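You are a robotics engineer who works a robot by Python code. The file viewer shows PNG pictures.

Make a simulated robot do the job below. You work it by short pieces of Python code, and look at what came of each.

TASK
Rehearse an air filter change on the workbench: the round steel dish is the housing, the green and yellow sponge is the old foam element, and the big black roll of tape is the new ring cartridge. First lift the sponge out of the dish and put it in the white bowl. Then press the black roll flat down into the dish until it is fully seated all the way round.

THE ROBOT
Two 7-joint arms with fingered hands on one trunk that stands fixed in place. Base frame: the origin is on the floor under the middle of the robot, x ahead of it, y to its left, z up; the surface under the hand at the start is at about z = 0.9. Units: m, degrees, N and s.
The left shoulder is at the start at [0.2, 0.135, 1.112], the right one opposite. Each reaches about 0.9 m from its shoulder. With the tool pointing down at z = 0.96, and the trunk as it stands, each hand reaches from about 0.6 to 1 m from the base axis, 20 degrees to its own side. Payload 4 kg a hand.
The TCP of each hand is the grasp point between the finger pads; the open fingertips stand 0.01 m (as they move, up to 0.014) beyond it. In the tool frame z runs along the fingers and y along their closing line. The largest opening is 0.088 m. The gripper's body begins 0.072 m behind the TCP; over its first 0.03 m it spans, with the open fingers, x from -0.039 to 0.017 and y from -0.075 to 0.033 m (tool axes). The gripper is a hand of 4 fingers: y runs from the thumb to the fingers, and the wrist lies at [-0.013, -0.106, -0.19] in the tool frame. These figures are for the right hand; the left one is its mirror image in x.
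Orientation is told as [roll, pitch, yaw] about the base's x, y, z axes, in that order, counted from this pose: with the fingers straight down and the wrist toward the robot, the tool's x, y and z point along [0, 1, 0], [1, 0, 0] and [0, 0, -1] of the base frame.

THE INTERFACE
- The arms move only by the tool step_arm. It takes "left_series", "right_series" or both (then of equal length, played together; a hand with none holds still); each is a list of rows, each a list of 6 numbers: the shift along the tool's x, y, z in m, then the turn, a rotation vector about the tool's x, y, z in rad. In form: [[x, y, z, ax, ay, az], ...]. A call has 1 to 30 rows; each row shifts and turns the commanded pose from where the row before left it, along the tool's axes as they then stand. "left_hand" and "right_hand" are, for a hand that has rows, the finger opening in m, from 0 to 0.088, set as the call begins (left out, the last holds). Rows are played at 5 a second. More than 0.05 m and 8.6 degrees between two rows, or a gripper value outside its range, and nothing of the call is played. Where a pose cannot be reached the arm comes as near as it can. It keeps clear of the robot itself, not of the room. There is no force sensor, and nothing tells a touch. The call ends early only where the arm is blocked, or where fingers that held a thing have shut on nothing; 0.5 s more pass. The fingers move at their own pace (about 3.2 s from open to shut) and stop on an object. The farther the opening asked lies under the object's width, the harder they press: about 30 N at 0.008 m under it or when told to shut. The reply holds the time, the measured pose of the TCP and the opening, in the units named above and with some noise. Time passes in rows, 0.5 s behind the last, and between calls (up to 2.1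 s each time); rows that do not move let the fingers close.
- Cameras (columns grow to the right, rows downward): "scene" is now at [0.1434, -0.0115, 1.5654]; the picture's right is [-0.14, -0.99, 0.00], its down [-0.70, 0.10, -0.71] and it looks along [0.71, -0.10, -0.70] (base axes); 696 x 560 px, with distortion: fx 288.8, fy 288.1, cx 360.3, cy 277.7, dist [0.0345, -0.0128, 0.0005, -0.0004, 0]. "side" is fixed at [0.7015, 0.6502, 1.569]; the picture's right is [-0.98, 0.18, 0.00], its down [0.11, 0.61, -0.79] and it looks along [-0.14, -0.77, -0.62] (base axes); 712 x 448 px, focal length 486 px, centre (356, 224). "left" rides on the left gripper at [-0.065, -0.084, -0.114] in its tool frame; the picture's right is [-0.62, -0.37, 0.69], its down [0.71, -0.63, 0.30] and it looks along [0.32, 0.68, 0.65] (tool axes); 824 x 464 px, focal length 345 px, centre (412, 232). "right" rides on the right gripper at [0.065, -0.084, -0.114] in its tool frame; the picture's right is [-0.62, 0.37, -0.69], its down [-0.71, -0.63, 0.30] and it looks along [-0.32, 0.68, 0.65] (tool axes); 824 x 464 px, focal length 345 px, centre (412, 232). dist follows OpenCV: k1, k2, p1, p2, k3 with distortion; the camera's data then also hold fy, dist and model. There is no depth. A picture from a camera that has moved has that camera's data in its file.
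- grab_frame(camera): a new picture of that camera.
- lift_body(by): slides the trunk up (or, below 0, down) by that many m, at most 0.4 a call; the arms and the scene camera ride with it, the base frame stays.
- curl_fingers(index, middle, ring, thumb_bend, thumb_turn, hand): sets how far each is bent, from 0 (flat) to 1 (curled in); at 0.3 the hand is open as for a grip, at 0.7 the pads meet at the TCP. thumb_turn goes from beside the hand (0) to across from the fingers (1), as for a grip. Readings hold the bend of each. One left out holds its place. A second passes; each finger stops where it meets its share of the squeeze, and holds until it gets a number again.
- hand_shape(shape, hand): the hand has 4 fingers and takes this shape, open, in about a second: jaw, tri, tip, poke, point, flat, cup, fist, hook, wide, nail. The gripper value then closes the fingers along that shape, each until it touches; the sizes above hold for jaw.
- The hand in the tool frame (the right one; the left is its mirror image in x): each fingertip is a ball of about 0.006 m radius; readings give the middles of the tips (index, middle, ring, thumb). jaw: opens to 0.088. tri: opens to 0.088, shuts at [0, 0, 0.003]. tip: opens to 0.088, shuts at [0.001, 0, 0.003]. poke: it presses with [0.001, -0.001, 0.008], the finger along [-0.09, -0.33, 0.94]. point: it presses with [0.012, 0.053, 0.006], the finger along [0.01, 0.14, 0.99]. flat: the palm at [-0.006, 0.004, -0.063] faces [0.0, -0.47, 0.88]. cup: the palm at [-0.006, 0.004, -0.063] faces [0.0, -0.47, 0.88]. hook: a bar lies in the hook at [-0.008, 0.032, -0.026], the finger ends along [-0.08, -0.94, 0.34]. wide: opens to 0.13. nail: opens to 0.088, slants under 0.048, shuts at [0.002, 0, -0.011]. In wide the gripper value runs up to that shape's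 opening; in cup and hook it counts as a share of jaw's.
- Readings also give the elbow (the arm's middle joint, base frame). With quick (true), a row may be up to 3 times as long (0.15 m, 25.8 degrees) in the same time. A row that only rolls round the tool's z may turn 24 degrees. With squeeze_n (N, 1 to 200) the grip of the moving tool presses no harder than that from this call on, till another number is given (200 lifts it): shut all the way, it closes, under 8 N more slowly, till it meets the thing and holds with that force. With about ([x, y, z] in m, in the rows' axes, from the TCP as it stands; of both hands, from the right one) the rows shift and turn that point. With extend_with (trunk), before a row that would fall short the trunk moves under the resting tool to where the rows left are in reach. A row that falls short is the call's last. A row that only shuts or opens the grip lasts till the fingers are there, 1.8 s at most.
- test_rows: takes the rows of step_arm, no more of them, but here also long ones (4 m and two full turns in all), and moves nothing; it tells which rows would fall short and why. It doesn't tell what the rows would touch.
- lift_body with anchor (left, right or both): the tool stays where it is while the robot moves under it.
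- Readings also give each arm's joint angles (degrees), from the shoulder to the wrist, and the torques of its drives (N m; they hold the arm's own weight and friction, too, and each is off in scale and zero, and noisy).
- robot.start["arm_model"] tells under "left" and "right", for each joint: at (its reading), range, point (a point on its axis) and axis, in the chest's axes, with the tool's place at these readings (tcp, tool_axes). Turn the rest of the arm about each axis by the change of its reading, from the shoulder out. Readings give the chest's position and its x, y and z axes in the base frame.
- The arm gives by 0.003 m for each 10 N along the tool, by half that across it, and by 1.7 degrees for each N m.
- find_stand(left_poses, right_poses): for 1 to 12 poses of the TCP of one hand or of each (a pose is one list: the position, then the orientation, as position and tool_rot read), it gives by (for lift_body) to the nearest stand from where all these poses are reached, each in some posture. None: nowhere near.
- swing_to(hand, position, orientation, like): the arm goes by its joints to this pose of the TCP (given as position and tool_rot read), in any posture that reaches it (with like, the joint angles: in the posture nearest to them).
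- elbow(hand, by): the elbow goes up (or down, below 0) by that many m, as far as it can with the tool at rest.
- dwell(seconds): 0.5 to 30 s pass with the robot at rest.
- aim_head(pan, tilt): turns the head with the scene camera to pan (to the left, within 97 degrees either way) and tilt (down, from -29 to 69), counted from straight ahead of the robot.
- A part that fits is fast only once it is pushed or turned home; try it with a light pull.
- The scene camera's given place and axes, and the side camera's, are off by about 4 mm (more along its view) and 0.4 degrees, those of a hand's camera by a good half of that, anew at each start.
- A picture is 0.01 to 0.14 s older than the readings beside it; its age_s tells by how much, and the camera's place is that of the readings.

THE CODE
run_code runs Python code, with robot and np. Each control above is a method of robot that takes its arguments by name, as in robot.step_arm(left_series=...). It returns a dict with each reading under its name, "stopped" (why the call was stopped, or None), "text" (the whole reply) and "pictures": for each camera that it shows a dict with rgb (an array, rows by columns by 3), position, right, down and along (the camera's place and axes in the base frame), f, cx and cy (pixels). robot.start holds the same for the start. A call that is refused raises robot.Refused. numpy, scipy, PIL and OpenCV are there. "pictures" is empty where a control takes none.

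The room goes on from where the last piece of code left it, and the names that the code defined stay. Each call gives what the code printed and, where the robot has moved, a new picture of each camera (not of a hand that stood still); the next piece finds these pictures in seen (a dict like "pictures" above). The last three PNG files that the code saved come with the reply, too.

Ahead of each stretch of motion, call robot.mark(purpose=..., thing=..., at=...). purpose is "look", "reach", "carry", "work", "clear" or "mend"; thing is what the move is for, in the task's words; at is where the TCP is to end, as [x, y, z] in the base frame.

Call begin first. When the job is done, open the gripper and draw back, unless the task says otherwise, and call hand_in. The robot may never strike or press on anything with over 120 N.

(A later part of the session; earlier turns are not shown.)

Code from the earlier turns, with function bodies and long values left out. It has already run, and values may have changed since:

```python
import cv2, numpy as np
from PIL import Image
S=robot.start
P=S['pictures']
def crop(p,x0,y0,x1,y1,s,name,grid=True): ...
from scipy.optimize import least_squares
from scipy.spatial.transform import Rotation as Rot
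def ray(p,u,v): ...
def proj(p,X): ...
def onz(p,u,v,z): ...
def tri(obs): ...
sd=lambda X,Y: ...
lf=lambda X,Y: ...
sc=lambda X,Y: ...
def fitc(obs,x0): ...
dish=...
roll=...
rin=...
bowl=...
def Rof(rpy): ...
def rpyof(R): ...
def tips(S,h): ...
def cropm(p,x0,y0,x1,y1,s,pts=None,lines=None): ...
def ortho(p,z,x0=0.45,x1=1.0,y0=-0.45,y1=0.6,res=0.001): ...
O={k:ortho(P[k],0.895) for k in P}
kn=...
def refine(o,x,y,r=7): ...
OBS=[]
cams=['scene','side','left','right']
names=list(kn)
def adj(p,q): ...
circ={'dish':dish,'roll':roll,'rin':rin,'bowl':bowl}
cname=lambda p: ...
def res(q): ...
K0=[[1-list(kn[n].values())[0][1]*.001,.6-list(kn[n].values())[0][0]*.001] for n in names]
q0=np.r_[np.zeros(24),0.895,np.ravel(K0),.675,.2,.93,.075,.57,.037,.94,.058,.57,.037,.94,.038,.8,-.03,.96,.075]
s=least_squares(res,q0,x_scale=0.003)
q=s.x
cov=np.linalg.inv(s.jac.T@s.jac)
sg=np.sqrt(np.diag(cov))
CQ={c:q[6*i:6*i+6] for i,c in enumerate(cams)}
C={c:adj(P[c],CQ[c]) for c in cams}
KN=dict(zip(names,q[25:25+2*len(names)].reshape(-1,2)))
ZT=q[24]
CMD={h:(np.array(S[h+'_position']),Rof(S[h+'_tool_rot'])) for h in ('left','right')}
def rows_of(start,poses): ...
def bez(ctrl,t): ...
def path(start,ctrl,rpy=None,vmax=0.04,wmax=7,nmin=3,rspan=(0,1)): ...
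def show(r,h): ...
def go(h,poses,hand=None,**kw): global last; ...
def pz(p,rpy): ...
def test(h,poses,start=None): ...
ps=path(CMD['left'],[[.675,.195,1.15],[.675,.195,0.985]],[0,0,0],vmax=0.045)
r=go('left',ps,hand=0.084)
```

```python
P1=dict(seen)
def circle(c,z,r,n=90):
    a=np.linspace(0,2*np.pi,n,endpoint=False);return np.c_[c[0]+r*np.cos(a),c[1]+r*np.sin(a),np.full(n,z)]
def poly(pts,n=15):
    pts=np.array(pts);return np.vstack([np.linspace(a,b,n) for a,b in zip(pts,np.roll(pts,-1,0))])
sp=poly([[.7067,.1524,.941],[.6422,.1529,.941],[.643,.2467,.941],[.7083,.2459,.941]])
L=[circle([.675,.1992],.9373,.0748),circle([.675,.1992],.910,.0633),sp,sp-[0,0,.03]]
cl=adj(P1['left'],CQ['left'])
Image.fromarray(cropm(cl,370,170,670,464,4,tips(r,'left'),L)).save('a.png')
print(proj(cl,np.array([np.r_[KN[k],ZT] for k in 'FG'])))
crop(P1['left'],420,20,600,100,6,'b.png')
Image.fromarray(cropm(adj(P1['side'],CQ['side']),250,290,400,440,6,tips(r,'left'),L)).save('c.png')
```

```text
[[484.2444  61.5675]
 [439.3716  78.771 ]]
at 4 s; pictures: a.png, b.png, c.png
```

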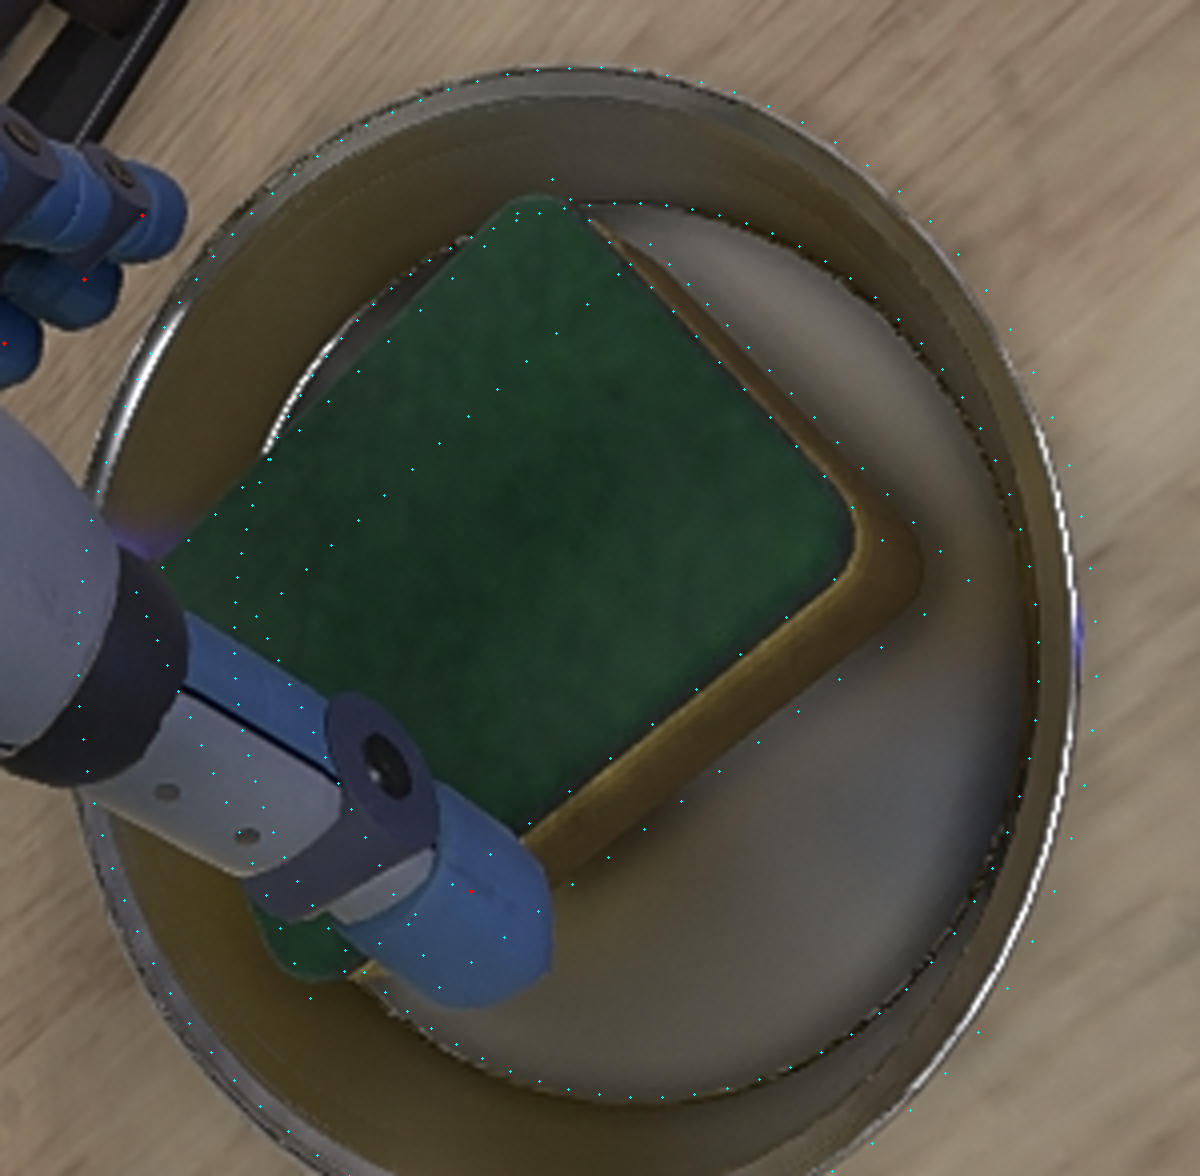

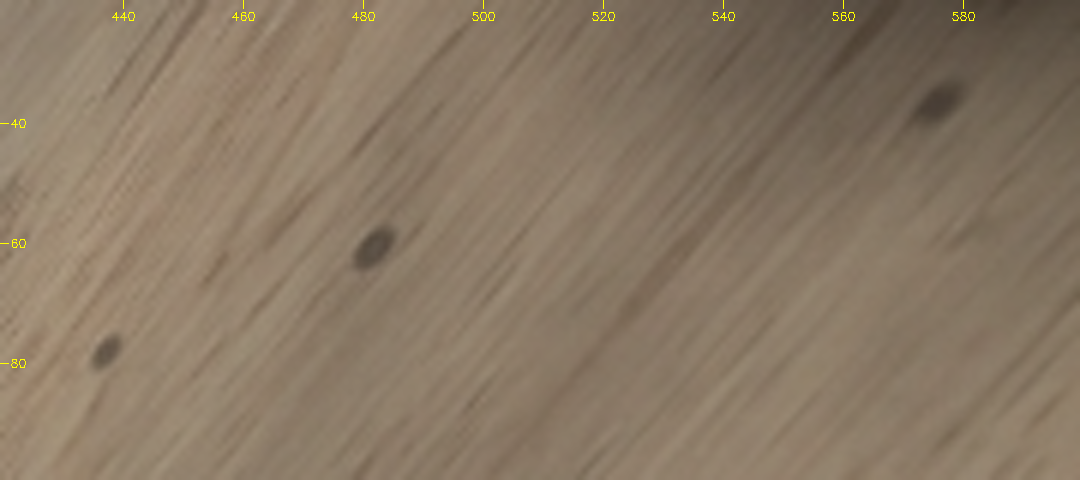

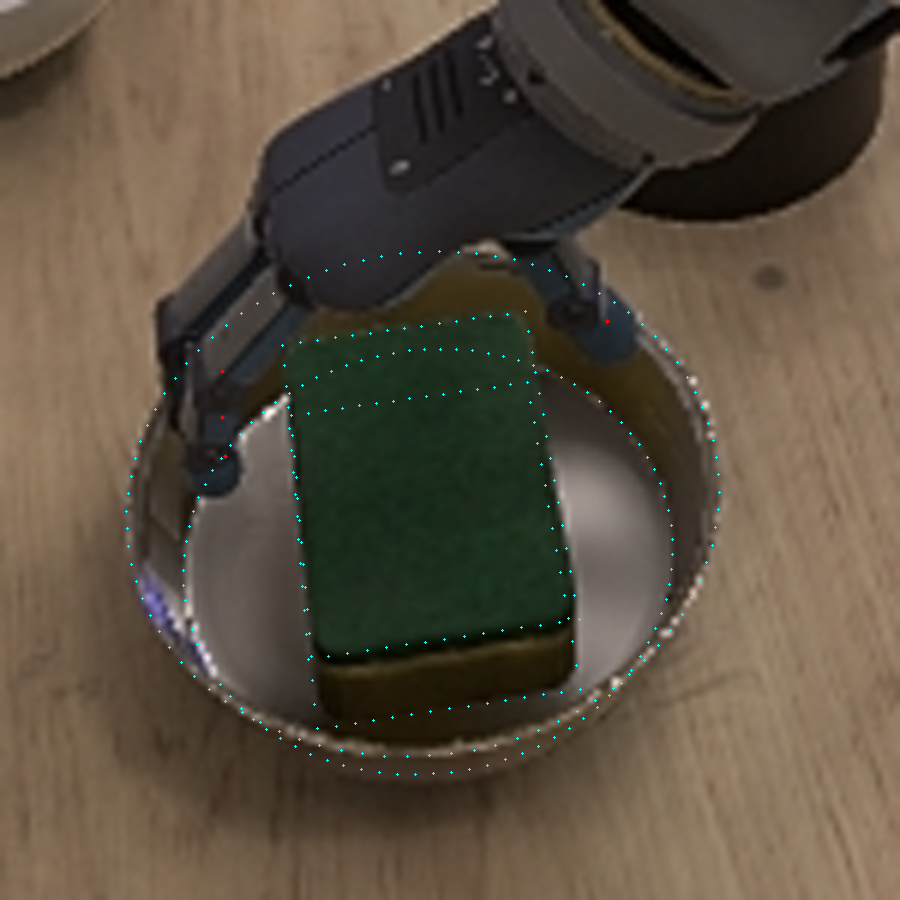

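```python
r=go('left',path(CMD['left'],[[.675,.1955,0.928]],[0,0,-0.5],vmax=0.022))
r=go('left',[CMD['left']],hand=0.05,squeeze_n=9)
```

```text
t 4.7 stopped None
  left position [0.676, 0.196, 0.9301]
  left tool_rot [0.0, -0.4, -0.5]
  left opening 0.0839
  left bend [0.32, 0.32, 0.32, 0.03, 0.98]
  left fingertips [[-0.0044, 0.0469, 0.003], [0.0088, 0.0479, 0.0034], [0.023, 0.0477, -0.0005], [-0.0003, -0.0479, 0.0002]]
  left joint angles [41.8, 37.0, 36.7, 126.3, 34.9, -17.6, -55.4]
  left joint torques [-0.14, -13.91, 2.82, -3.28, -0.04, -0.26, 0.04]
  left elbow [0.3952, 0.2775, 1.3799]
  chest [0.2012, -0.0002, 1.112]  cmd [0.675  0.1955 0.928 ] [ 0.   0.  -0.5]
t 6.6 stopped None
  left position [0.676, 0.1958, 0.9301]
  left tool_rot [0.0, -0.4, -0.5]
  left opening 0.0431
  left bend [0.51, 0.51, 0.52, 0.5, 0.99]
  left fingertips [[-0.0051, 0.0271, 0.0027], [0.0089, 0.0273, 0.0036], [0.0225, 0.0255, 0.0008], [-0.0009, -0.0292, 0.0025]]
  left joint angles [41.8, 36.9, 36.7, 126.3, 34.9, -17.6, -55.4]
  left joint torques [0.23, -14.04, 2.79, -3.59, -0.06, -0.24, 0.03]
  left elbow [0.3952, 0.2775, 1.3799]
  chest [0.2013, -0.0002, 1.1119]  cmd [0.675  0.1955 0.928 ] [ 0.   0.  -0.5]
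at 7 s; pictures: scene, left, side
```

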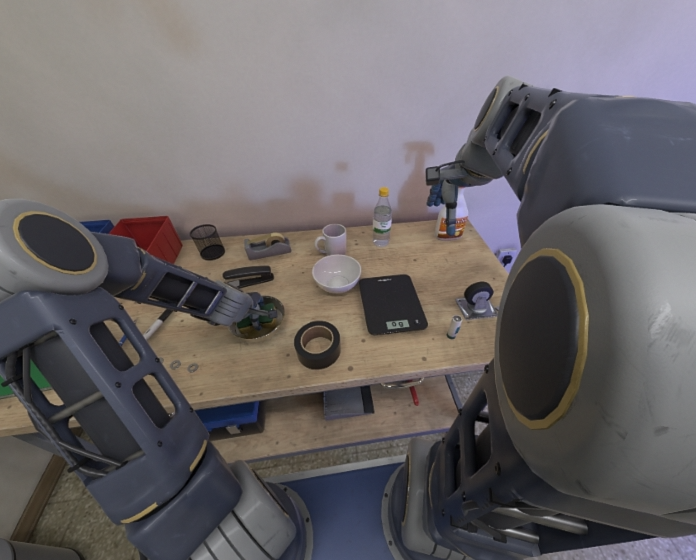

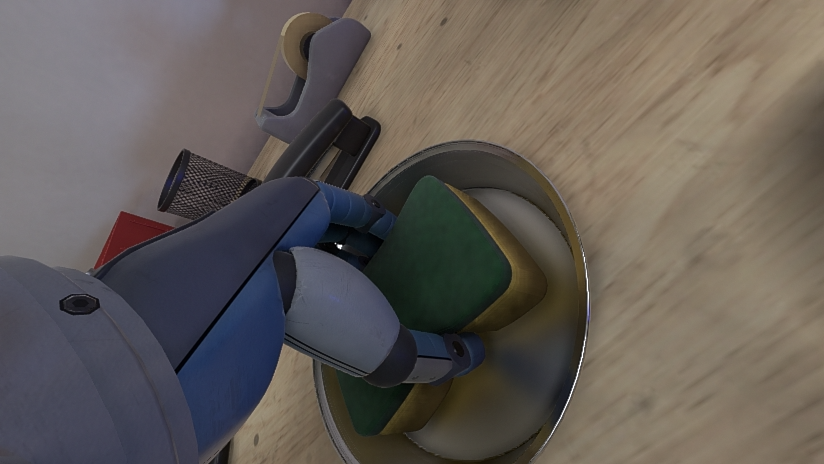

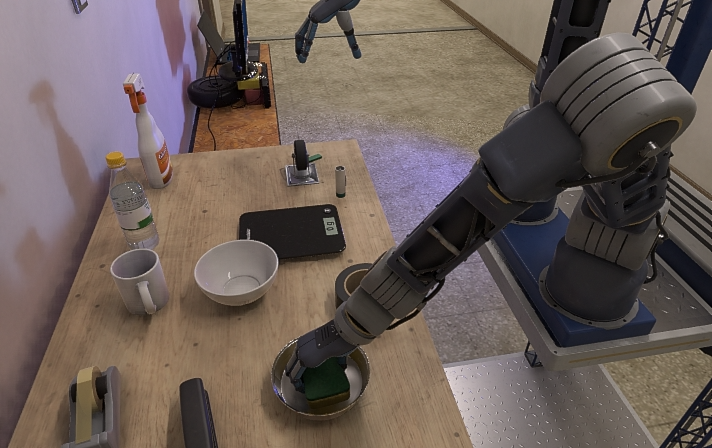

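```python
robot.mark(purpose="carry",thing="green and yellow sponge",at=[0.798,-0.033,0.946])
ps=path(CMD['left'],[[.675,.1955,1.06],[.675,.1955,1.08],[.798,-.033,1.09],[.798,-.033,1.005]],[0,0,-20],vmax=0.04,rspan=(0.15,0.92))
print(np.array([p for p,_ in ps]))
r=go('left',ps)
```

```text
[[ 0.675   0.1955  0.9329]
 [ 0.675   0.1955  0.9466]
 [ 0.6753  0.195   0.9679]
 [ 0.6766  0.1925  0.9951]
 [ 0.6817  0.1831  1.0252]
 [ 0.6938  0.1606  1.0495]
 [ 0.7105  0.1296  1.0621]
 [ 0.7285  0.0962  1.0666]
 [ 0.7463  0.0631  1.0656]
 [ 0.7629  0.0321  1.0604]
 [ 0.7775  0.005   1.0512]
 [ 0.7889 -0.0161  1.0382]
 [ 0.7957 -0.0288  1.0228]
 [ 0.7978 -0.0327  1.0099]
 [ 0.798  -0.033   1.005 ]]
t 10.2 stopped None
  left position [0.7968, -0.0346, 1.007]
  left tool_rot [0.2, -0.3, -20.2]
  left opening 0.0479
  left bend [0.5, 0.51, 0.54, 0.46, 0.99]
  left fingertips [[-0.0059, 0.0274, 0.0034], [0.0089, 0.0273, 0.0036], [0.0229, 0.0239, 0.0017], [-0.0013, -0.0339, 0.0028]]
  left joint angles [-17.4, 37.2, -5.6, 93.6, 30.4, 13.8, -33.5]
  left joint torques [0.68, -18.39, -0.01, -5.73, 0.25, -0.46, -0.01]
  left elbow [0.4376, 0.0648, 1.3773]
  chest [0.2014, -0.0005, 1.1125]  cmd [ 0.798 -0.033  1.005] [  0.   0. -20.]
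at 10 s; pictures: scene, left, side
```

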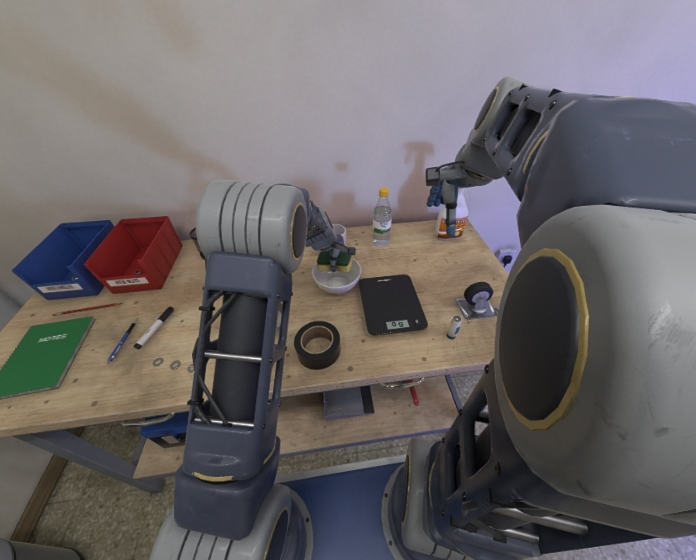

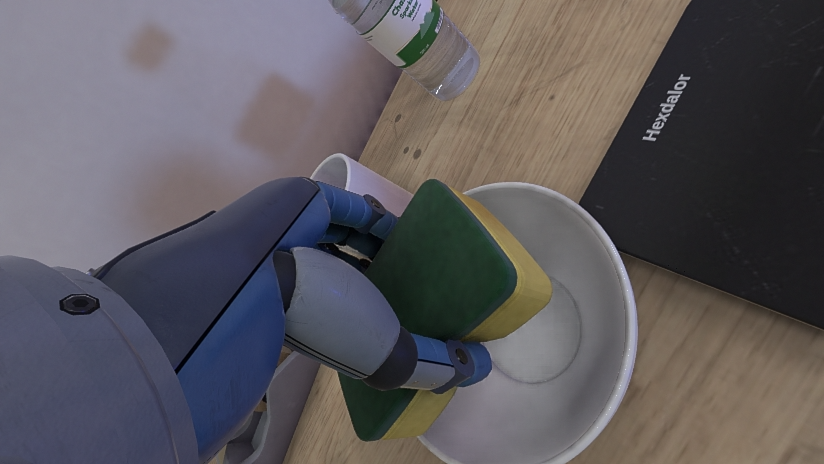

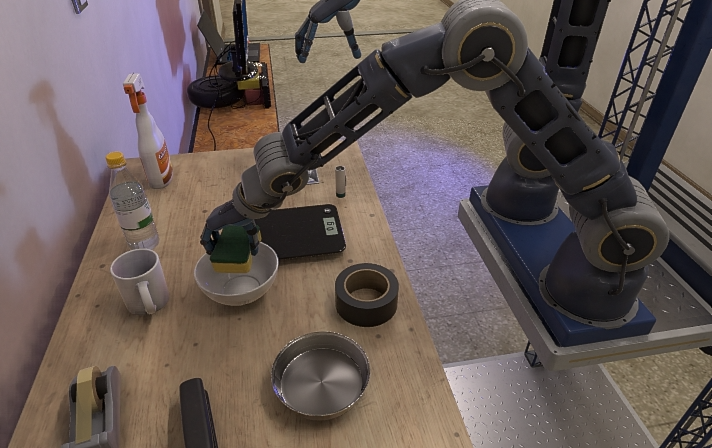

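```python
P2=dict(seen)
cl=adj(P2['left'],CQ['left'])
B=[.7993,-.0303]
L=[circle(B,.9651,.0753),circle(B,.905,.0354)]
Rt=Rof(r['left_tool_rot']);pt=np.array(r['left_position'])
spT=(sp-[.676,.1958,.9301])@Rof([0,-.4,-.5])
spW=spT@Rt.T+pt
Image.fromarray(cropm(cl,320,160,660,464,3,tips(r,'left'),L+[spW,spW-[0,0,.03]])).save('a.png')
cs=adj(P2['side'],CQ['side'])
Image.fromarray(np.hstack([cropm(cs,180,200,300,320,6,None,L+[spW]),cropm(cs,260,320,380,440,6)])).save('b.png')
Image.fromarray(cropm(C['side'],180,220,300,320,8,None,[circle(B,.92,.055),circle(B,.935,.065),circle(B,.95,.071)])).save('c.png')
print(spW.mean(0))
```

```text
[ 0.7971 -0.0309  1.0179]
at 10 s; pictures: a.png, b.png, c.png
```

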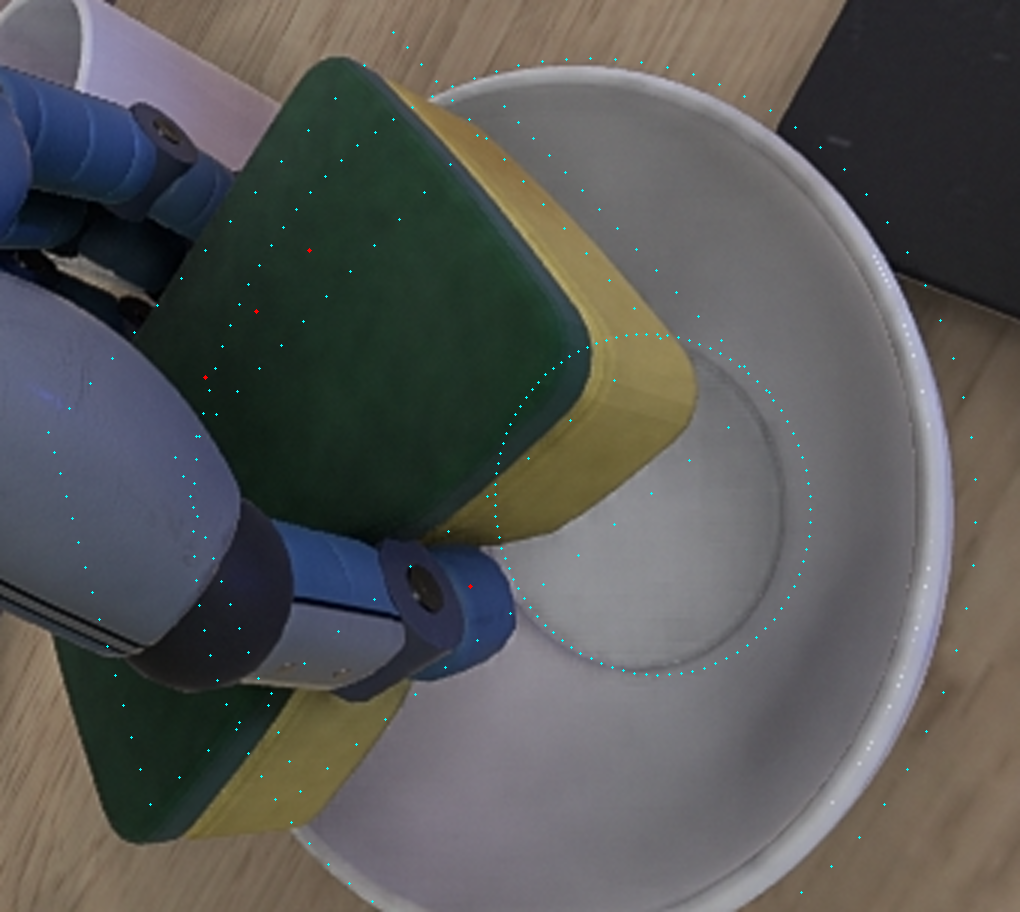

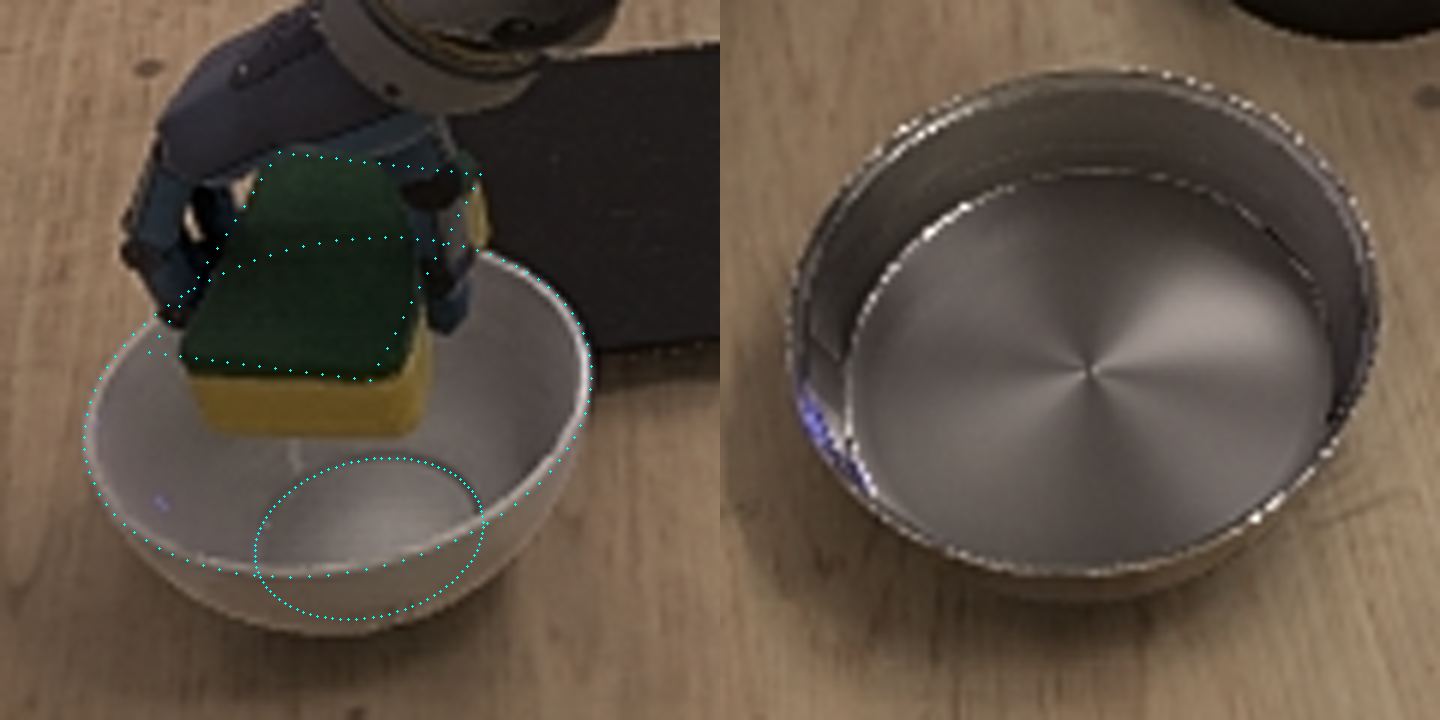

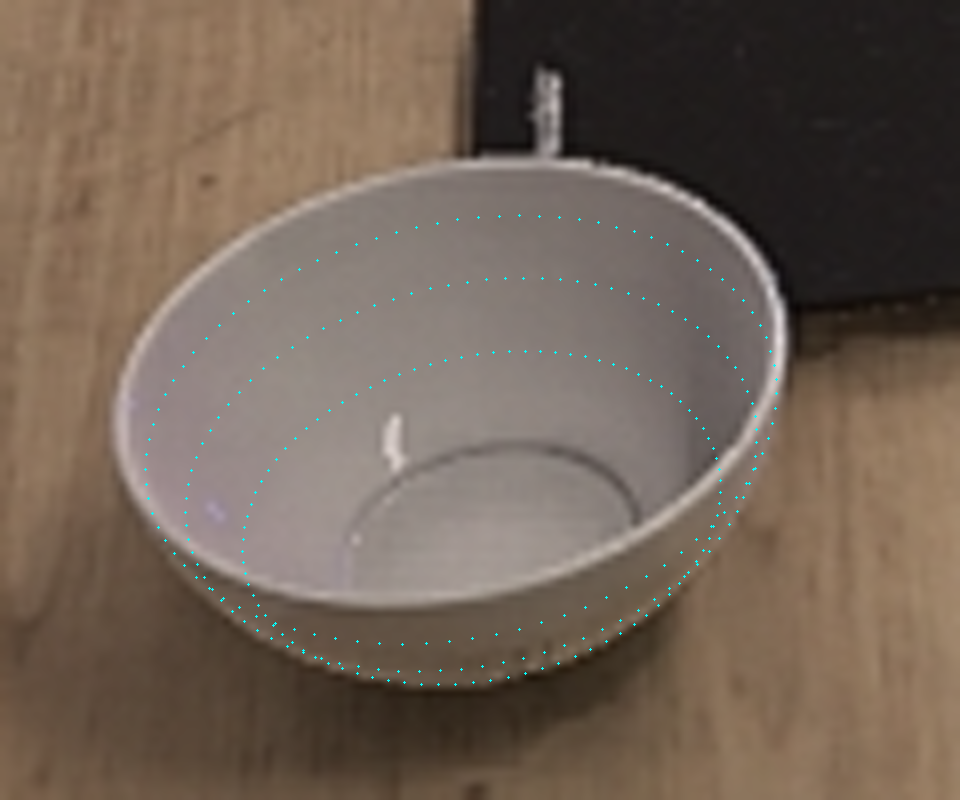

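```python
robot.mark(purpose="carry",thing="green and yellow sponge",at=[0.802,-0.031,0.945])
r=go('left',path(CMD['left'],[[.802,-.031,.99],[.802,-.031,0.945]],vmax=0.02))
robot.mark(purpose="clear",thing="green and yellow sponge",at=[0.802,-0.031,0.945])
r=go('left',[CMD['left']],hand=0.074)
```

```text
t 11.5 stopped None
  left position [0.8018, -0.0316, 0.947]
  left tool_rot [0.2, -0.3, -20.2]
  left opening 0.0479
  left bend [0.5, 0.51, 0.54, 0.46, 0.99]
  left fingertips [[-0.0059, 0.0274, 0.0034], [0.0089, 0.0273, 0.0036], [0.0229, 0.0239, 0.0017], [-0.0013, -0.0339, 0.0028]]
  left joint angles [-12.0, 43.5, 1.6, 94.0, 30.9, 6.2, -37.1]
  left joint torques [-0.18, -18.76, 0.17, -5.68, 0.11, -0.34, 0.04]
  left elbow [0.4656, 0.0777, 1.3489]
  chest [0.2014, -0.0005, 1.1125]  cmd [ 0.802 -0.031  0.945] [  0.   0. -20.]
t 12.5 stopped None
  left position [0.8019, -0.0316, 0.9473]
  left tool_rot [0.2, -0.3, -20.2]
  left opening 0.0763
  left bend [0.36, 0.36, 0.36, 0.36, 0.98]
  left fingertips [[-0.0053, 0.0425, 0.0042], [0.009, 0.0427, 0.0035], [0.0227, 0.0437, -0.0002], [0.0001, -0.0442, 0.0027]]
  left joint angles [-12.1, 43.5, 1.6, 94.0, 30.9, 6.2, -37.1]
  left joint torques [0.22, -18.82, 0.32, -5.42, 0.12, -0.35, 0.03]
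  left elbow [0.4703, 0.0748, 1.3493]
  chest [0.2014, -0.0005, 1.1125]  cmd [ 0.802 -0.031  0.945] [  0.   0. -20.]
at 13 s; pictures: scene, left, side
```

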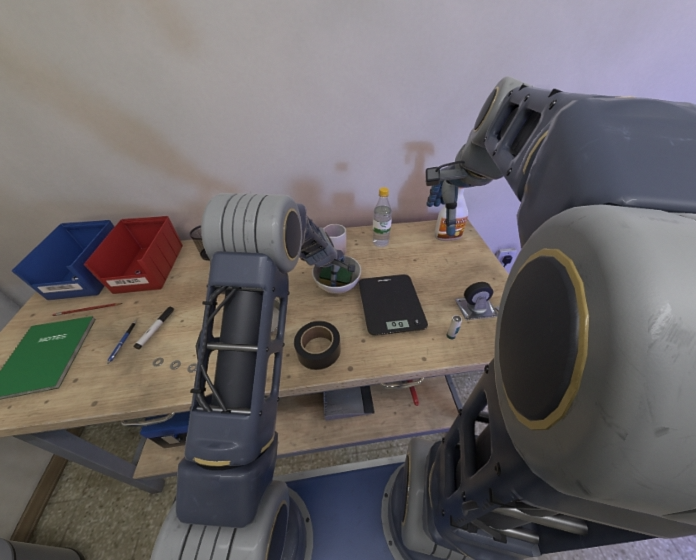

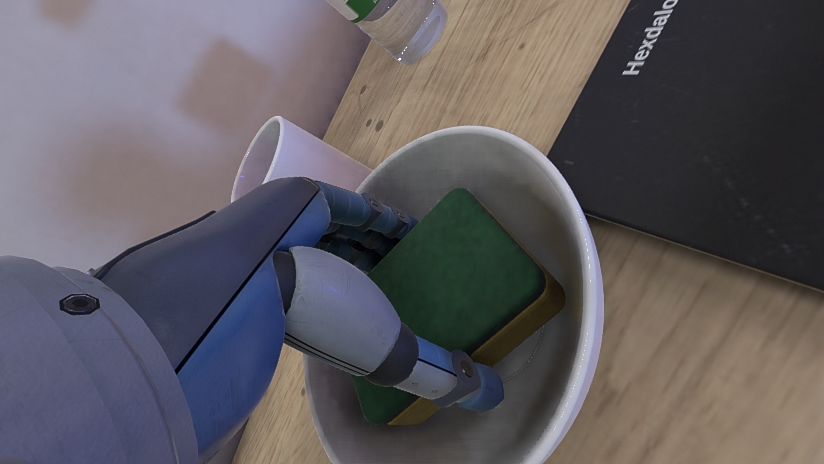

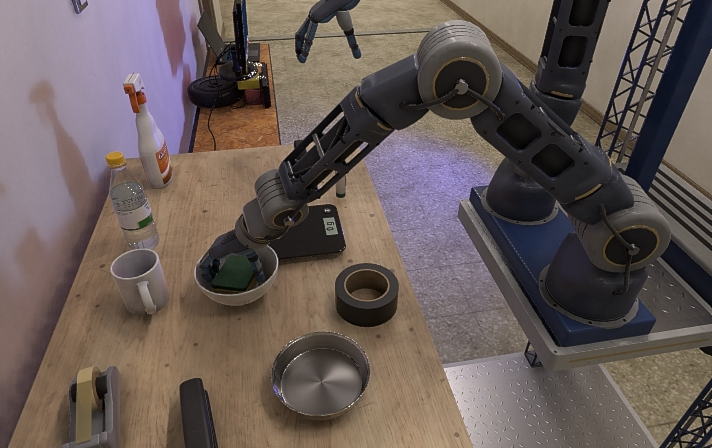

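```python
cs=adj(P2['side'],CQ['side'])
for z in (.90,.905,.91): print(z,onz(cs,321.7,382,z))
RC=np.array([.572,.0395,0]);yaw=-10
g=RC-Rof([0,0,yaw])@np.array([.005,-.0472,0]);print(g)
ps=path(CMD['left'],[[.802,-.031,1.05],[.802,-.031,1.06],[g[0],g[1],1.09],[g[0],g[1],0.985]],[0,0,yaw],vmax=0.04,rspan=(0.2,0.92))
print(np.array([p for p,_ in ps]))
t=test('left',ps+[pz([g[0],g[1],.93],[0,0,yaw])])
k=next(i for i,(p,_) in enumerate(ps) if p[2]>0.99)
if t['text'].startswith('every'):
    robot.mark(purpose="clear",thing="green and yellow sponge",at=[0.802,-0.031,1.0])
    r=go('left',path(CMD['left'],[[.802,-.031,1.0]],vmax=0.03))
    robot.mark(purpose="reach",thing="black roll of tape",at=[float(g[0]),float(g[1]),0.937])
    r=go('left',path(CMD['left'],[[.79,-.027,1.04],[g[0],g[1],1.05],[g[0],g[1],0.985]],[0,0,yaw],vmax=0.04),hand=0.046)
```

```text
0.9 [0.6744 0.1937 0.9   ]
0.905 [0.6746 0.1971 0.905 ]
0.91 [0.6749 0.2005 0.91  ]
[0.6176 0.0264 0.    ]
[[ 0.802  -0.031   0.9511]
 [ 0.8019 -0.031   0.9679]
 [ 0.8003 -0.0305  0.9932]
 [ 0.7911 -0.0276  1.0234]
 [ 0.7651 -0.0195  1.0463]
 [ 0.7297 -0.0085  1.0554]
 [ 0.6932  0.0028  1.0547]
 [ 0.6599  0.0132  1.0456]
 [ 0.6345  0.0211  1.0285]
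 [ 0.6213  0.0252  1.0075]
 [ 0.6179  0.0263  0.9911]
 [ 0.6176  0.0264  0.985 ]]
every row is in reach
left fingertips at the last pose, as now bent (base frame): [[0.659, 0.014, 0.927], [0.661, 0.028, 0.927], [0.664, 0.041, 0.931], [0.574, 0.034, 0.928]]
t 13.5 stopped None
  left position [0.8006, -0.0314, 1.0023]
  left tool_rot [0.1, 0.1, -20.2]
  left opening 0.0762
  left bend [0.36, 0.36, 0.36, 0.36, 0.98]
  left fingertips [[-0.0053, 0.0425, 0.0042], [0.009, 0.0427, 0.0035], [0.0231, 0.043, 0.0003], [0.0001, -0.0442, 0.0027]]
  left joint angles [-16.7, 38.2, -5.1, 92.7, 29.6, 14.1, -33.1]
  left joint torques [-0.12, -18.19, -0.5, -6.09, 0.07, -0.29, 0.07]
  left elbow [0.444, 0.0675, 1.3734]
  chest [0.2013, -0.0005, 1.1125]  cmd [ 0.802 -0.031  1.   ] [  0.   0. -20.]
t 15.7 stopped None
  left position [0.6166, 0.0268, 0.9851]
  left tool_rot [-0.1, 0.0, -10.0]
  left opening 0.046
  left bend [0.49, 0.49, 0.49, 0.49, 1.0]
  left fingertips [[-0.0052, 0.0294, 0.0035], [0.0091, 0.0286, 0.0033], [0.0236, 0.0291, 0.0004], [-0.0003, -0.0299, 0.0031]]
  left joint angles [-4.6, 18.0, 10.3, 135.4, 27.2, -11.4, -25.1]
  left joint torques [0.51, -11.14, 0.72, -4.62, -0.05, -0.47, 0.06]
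  left elbow [0.3443, 0.1153, 1.4426]
  chest [0.2012, -0.0004, 1.1125]  cmd [0.6176 0.0264 0.985 ] [  0.   0. -10.]
at 16 s; pictures: scene, left, side
```

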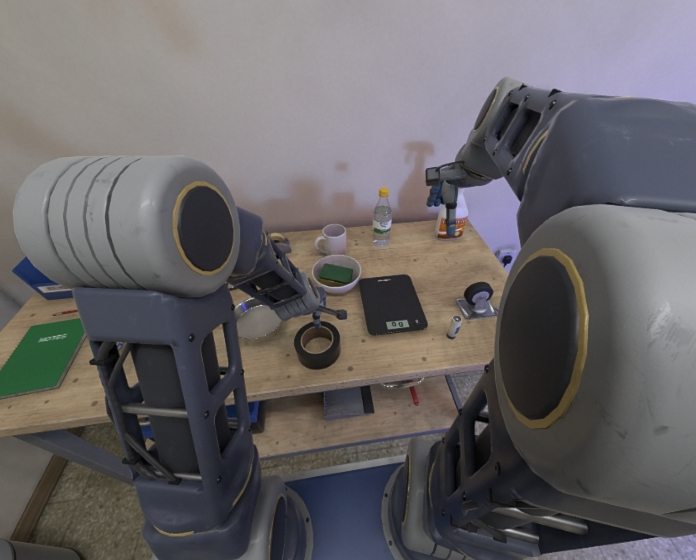

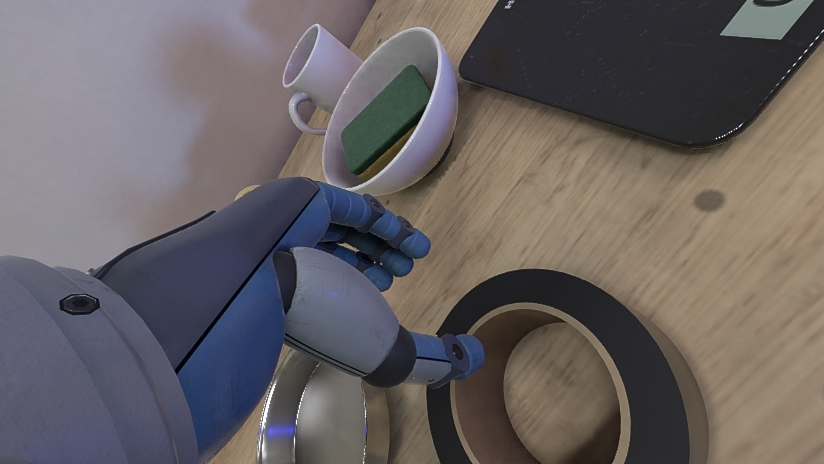

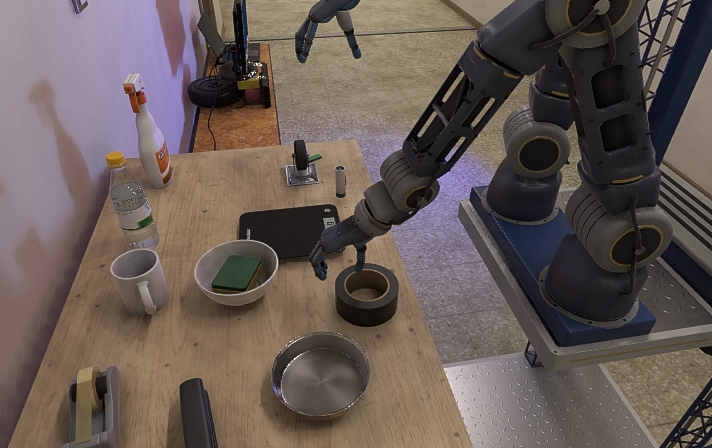

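```python
P3=dict(seen)
cl=adj(P3['left'],CQ['left'])
c=[.5715,.0384]
L=[circle(c,.9454,.0574),circle(c,.9454,.0378),circle(c,ZT,.0378),circle(c,ZT,.0574)]
Image.fromarray(cropm(cl,400,240,740,464,4,tips(r,'left'),L)).save('a.png')
Image.fromarray(cropm(cl,240,330,420,464,5,None,[circle([.675,.1992],.9373,.0748),circle([.675,.1992],.910,.0633)])).save('b.png')
print(proj(cl,np.r_[KN['C'],ZT]))
crop(P3['left'],670,170,750,230,8,'c.png')
```

```text
[[712.965  200.3397]]
at 16 s; pictures: a.png, b.png, c.png
```

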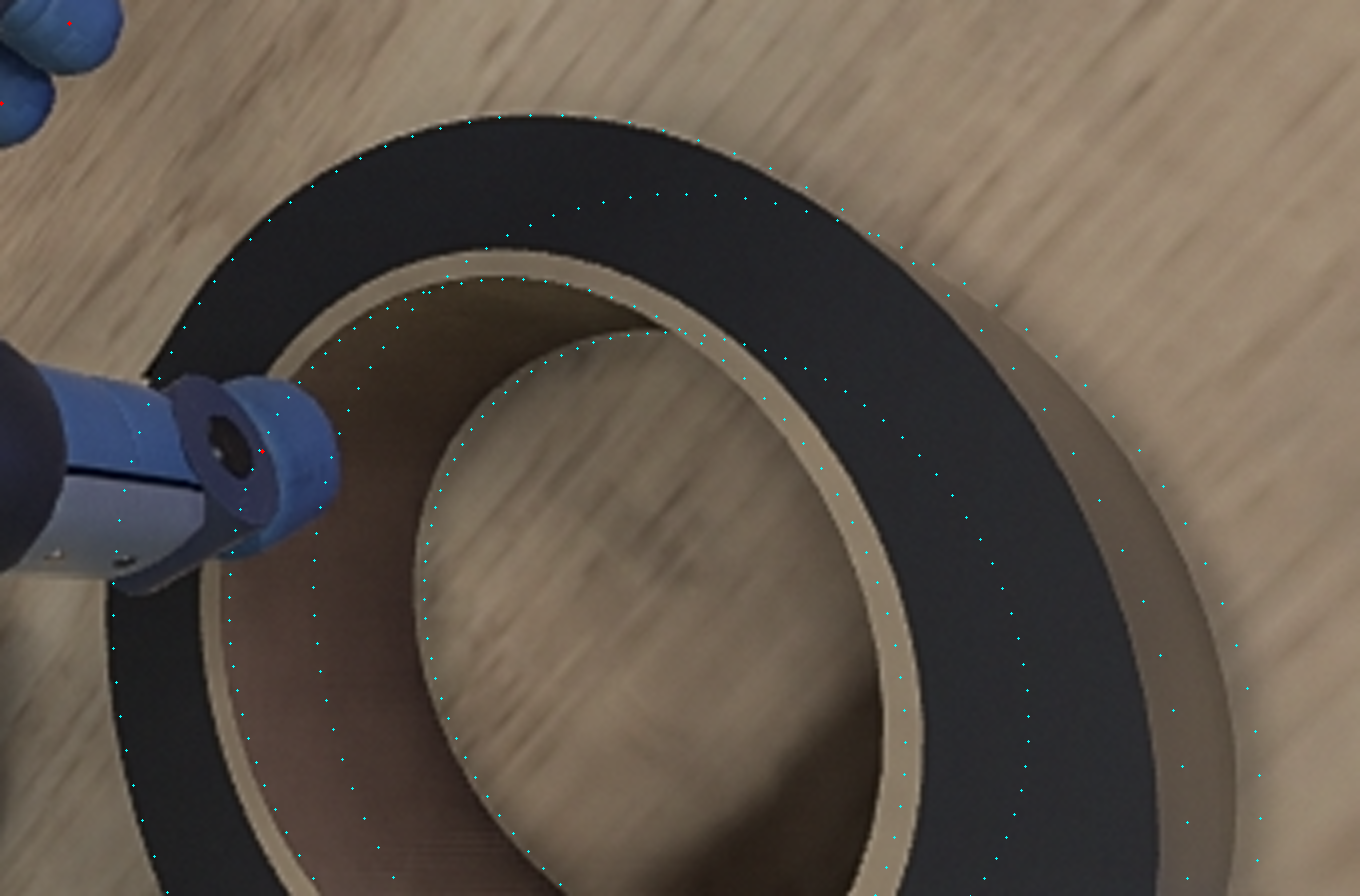

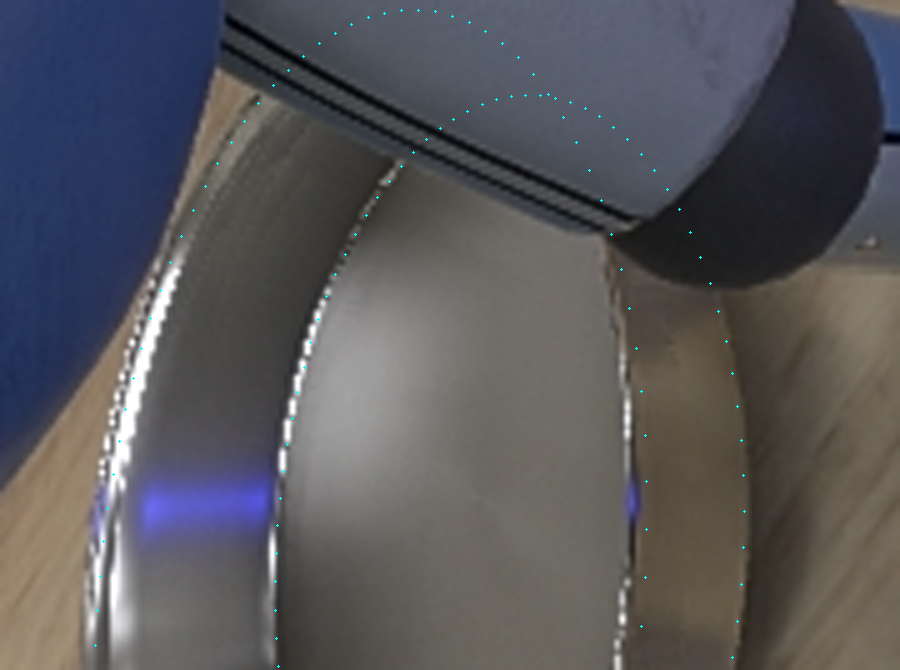

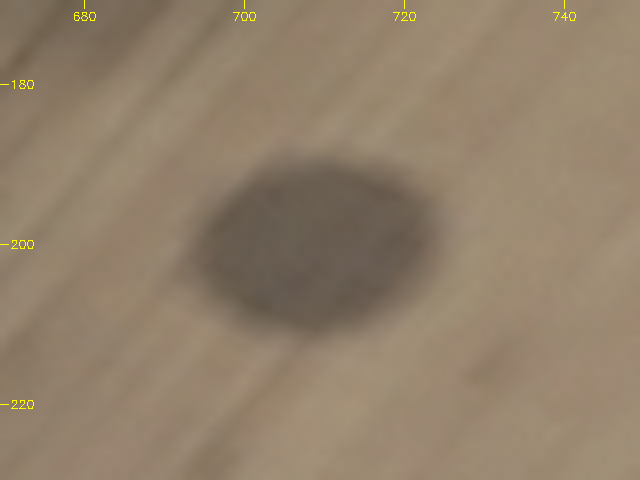

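```python
l1=lambda X,Y:(370+X/4,170+Y/4)
l3=lambda X,Y:(400+X/4,240+Y/4)
l3b=lambda X,Y:(240+X/5,330+Y/5)
s2=lambda X,Y:(260+(X-720)/6,320+Y/6)
V={'scene':('scene',P['scene']),'side':('side',P['side']),'left':('left',P['left']),'right':('right',P['right']),'l1':('left',P1['left']),'l3':('left',P3['left'])}
CO={k:[(cname(p),pts) for p,pts in ob] for k,ob in circ.items()}
CO['dish']+=[('l1',[l1(*a) for a in [(570,66),(1082,680),(200,275),(100,460),(950,265),(985,1000),(200,1050),(820,1168)]]),('l3',[l3b(*a) for a in [(200,180),(120,360),(82,600),(638,500),(622,320)]])]
CO['roll']+=[('l3',[l3(*a) for a in [(540,114),(106,600),(235,252),(940,292),(1158,830),(1100,550),(160,890)]])]
CO['rin']+=[('l3',[l3(*a) for a in [(500,277),(220,620),(883,720),(760,408),(315,890),(850,890)]])]
CO['rinb']=[('l3',[l3(*a) for a in [(640,328),(414,590),(500,380),(550,890),(450,760)]]),('side',[sd(*a) for a in [(935,340),(860,368),(1010,368)]]),('left',[lf(*a) for a in [(1200,247),(1050,290),(980,355)]])]
CO['floor']=[('side',[s2(*a) for a in [(1100,171),(848,400),(1335,370),(935,230),(1270,232),(870,490)]]),('left',[lf(*a) for a in [(152,530),(250,412),(490,410),(570,560),(190,690),(190,465)]]),('l1',[l1(*a) for a in [(630,201),(1036,680),(650,1106),(268,450),(900,315),(940,990),(400,1012),(340,335)]]),('l3',[l3b(*a) for a in [(385,180),(300,380),(272,560)]])]
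OB2=[o for o in OBS if o[0]!='J']+[('F','l1',np.array([420+374/6,20+248/6])),('G','l1',np.array([420+107/6,20+352/6])),('C','l3',np.array([670+315/8,170+247/8]))]
def res2(q):
    CC={v:adj(p,q[6*cams.index(c):6*cams.index(c)+6]) for v,(c,p) in V.items()}
    e=q[-18:].reshape(3,6)
    for v,ee in zip(['left','l1','l3'],e): CC[v]=adj(CC[v],ee)
    z=q[24];K=q[25:25+2*len(names)].reshape(-1,2);Q=q[25+2*len(names):-18].reshape(-1,4)
    r=[]
    for n,c,uv in OB2: r+=list((proj(CC[c],np.r_[K[names.index(n)],z])[0]-uv)/0.35)
    for (k,ob),qq in zip(CO.items(),Q):
        for v,pts in ob:
            for u,w in pts:
                X=onz(CC[v],u,w,qq[2]);r.append((np.hypot(*(X[:2]-qq[:2]))-qq[3])/(0.0004 if v in('l1','l3') else 0.001))
    for i,c in enumerate(cams):
        s=1 if i<2 else 0.55
        r+=list(q[6*i:6*i+3]/(np.array([.0025,.0025,.004])*s));r+=list(q[6*i+3:6*i+6]/np.radians(0.28*s))
    r+=list((e[:,:3]/0.0004).ravel())+list((e[:,3:]/np.radians(.07)).ravel())
    return np.array(r)
q1=np.r_[q,.572,.039,.898,.038,.675,.2,.909,.063,np.zeros(18)]
s=least_squares(res2,q1,x_scale=0.003);q2=s.x
print(s.cost,len(s.fun),'table',q2[24]);print(q2[:24].reshape(4,6))
G=dict(zip(CO,q2[25+2*len(names):-18].reshape(-1,4)))
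for k in G:print(k,G[k])
CQ={c:q2[6*i:6*i+6] for i,c in enumerate(cams)};ZT=q2[24]
cs=adj(P['side'],CQ['side'])
for z in (.905,.91): print(z,onz(cs,321.7,382,z))
```

```text
86.1957086261221 239 table 0.8971310573053304
[[-0.0004 -0.002   0.0017  0.0063 -0.0002 -0.0005]
 [-0.0002  0.0006  0.0024  0.0041 -0.002  -0.0025]
 [ 0.0002  0.0009 -0.0026 -0.0016  0.0036 -0.0041]
 [ 0.0001 -0.0002  0.0014 -0.0006  0.0008  0.0023]]
dish [0.6745 0.1991 0.9375 0.0747]
roll [0.5719 0.0381 0.9451 0.0571]
rin [0.5719 0.0383 0.9454 0.0375]
bowl [ 0.7995 -0.0306  0.9652  0.0753]
rinb [0.5713 0.0383 0.8965 0.0388]
floor [0.6747 0.1991 0.9072 0.0646]
0.905 [0.6747 0.1968 0.905 ]
0.91 [0.6749 0.2002 0.91  ]
at 16 s; pictures: none, as the robot has not moved
```

```python
robot.mark(purpose="reach",thing="black roll of tape",at=[0.618,0.025,0.9365])
r=go('left',path(CMD['left'],[[.618,.025,0.9362]],vmax=0.02))
r=go('left',[CMD['left']],hand=0.0,squeeze_n=30)
```

```text
t 16.8 stopped None
  left position [0.616, 0.0246, 0.9358]
  left tool_rot [-0.1, 0.0, -10.0]
  left opening 0.046
  left bend [0.49, 0.49, 0.49, 0.49, 1.0]
  left fingertips [[-0.0052, 0.0294, 0.0035], [0.0091, 0.0286, 0.0033], [0.0236, 0.0291, 0.0004], [-0.0003, -0.0299, 0.0031]]
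  left joint angles [0.9, 26.9, 17.2, 136.5, 24.6, -21.7, -24.1]
  left joint torques [0.64, -12.35, 1.27, -3.24, -0.1, -0.5, 0.08]
  left elbow [0.3942, 0.1269, 1.4161]
  chest [0.2013, -0.0004, 1.1121]  cmd [0.618  0.025  0.9362] [  0.   0. -10.]
t 18.9 stopped None
  left position [0.6158, 0.0247, 0.9359]
  left tool_rot [-0.1, -0.1, -10.1]
  left opening 0.0086
  left bend [0.66, 0.67, 0.7, 0.63, 1.0]
  left fingertips [[-0.0052, 0.0094, 0.0034], [0.0075, 0.0113, 0.0015], [0.0229, 0.0055, -0.0006], [-0.0003, -0.0133, 0.0014]]
  left joint angles [1.1, 26.9, 17.4, 136.6, 24.3, -21.8, -24.0]
  left joint torques [0.6, -12.59, 1.36, -3.28, -0.09, -0.47, 0.09]
  left elbow [0.3951, 0.1301, 1.4158]
  chest [0.2012, -0.0004, 1.1121]  cmd [0.618  0.025  0.9362] [  0.   0. -10.]
at 19 s; pictures: scene, left, side
```

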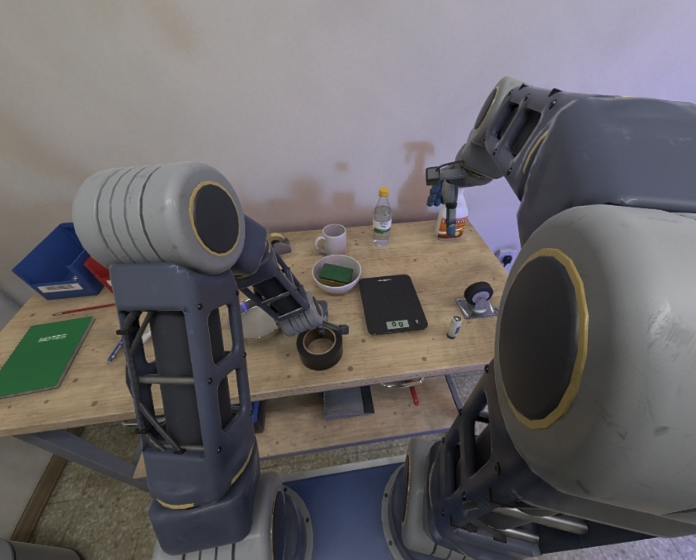

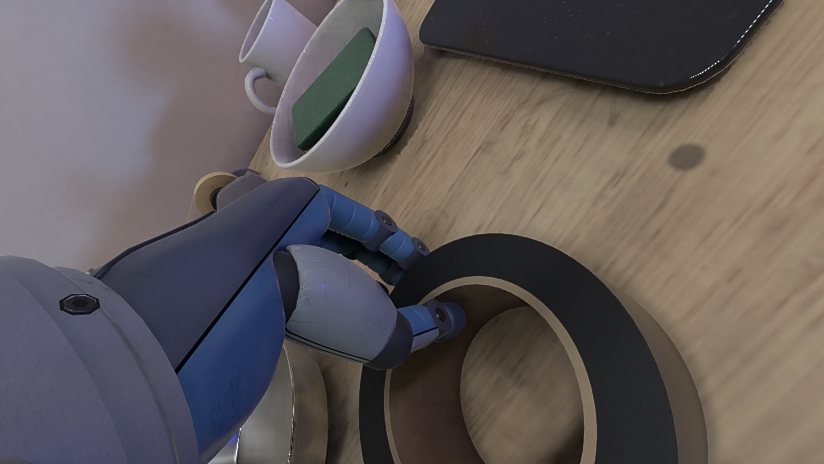

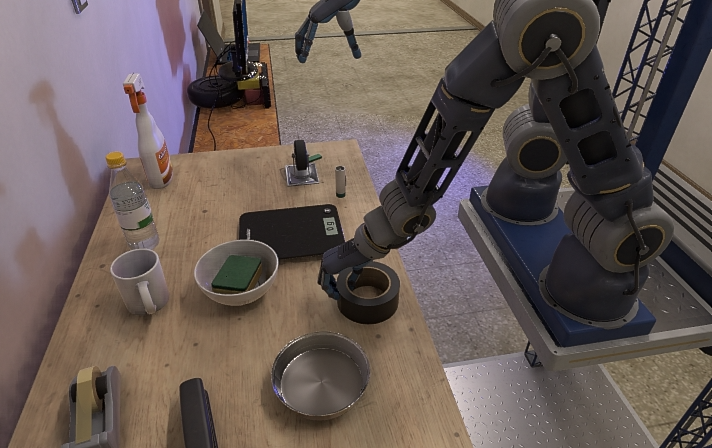

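```python
P4=dict(seen);r4=r
from scipy.ndimage import map_coordinates
def rollpts(x,rad,h,a):
    Rr=Rot.from_rotvec([x[3],x[4],0]).as_matrix()
    return np.c_[rad*np.cos(a),rad*np.sin(a),np.full(len(a),-h)]@Rr.T+x[:3]
RO,RI,H=.0571,.0376,.048
def fitroll(obs,x0):
    a=np.linspace(0,2*np.pi,1441)
    def f(x):
        out=[]
        for p,rad,h,pts,w in obs:
            uv=proj(p,rollpts(x,rad,h,a))
            for t in pts:
                d=np.linalg.norm(uv-t,axis=1);i=min(d.argmin(),1439)
                e=uv[i+1]-uv[i];e/=np.linalg.norm(e);dd=np.array(t)-uv[i]
                out.append(w*(e[0]*dd[1]-e[1]*dd[0]))
        return out
    s=least_squares(f,x0,x_scale=[.001]*3+[.01]*2,diff_step=None)
    print('roll top centre',s.x[:3],'tilt deg',np.degrees(s.x[3:]),'rms',np.sqrt(np.mean(s.fun**2)));return s.x
def rl(x):
    a=np.linspace(0,2*np.pi,90);return [rollpts(x,ra,h,a) for ra in (RO,RI) for h in (0,H)]
cl=adj(P4['left'],CQ['left']);cs=adj(P4['side'],CQ['side'])
x4=fitroll([(cl,RO,0,[(497,233),(359,410),(420,262),(678,455),(620,302)],1),(cl,RI,0,[(478,284),(389,410),(585,430),(545,319)],1),(cl,RI+.001,H,[(520,306),(460,390),(483,461)],1)],[.57,.035,.945,0,0])
Image.fromarray(cropm(cl,330,190,730,464,3,tips(r,'left'),rl(x4))).save('a.png')
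Image.fromarray(np.hstack([cropm(cs,310,230,410,330,7,tips(r,'left'),rl(x4)),cropm(cs,310,230,410,330,7)])).save('b.png')
print(Rof(r['left_tool_rot']).T@(x4[:3]-r['left_position']))
```

```text
roll top centre [0.5688 0.0331 0.9458] tilt deg [-0.3249  0.6675] rms 0.5737266382315338
[ 0.     -0.0477 -0.01  ]
at 19 s; pictures: a.png, b.png
```

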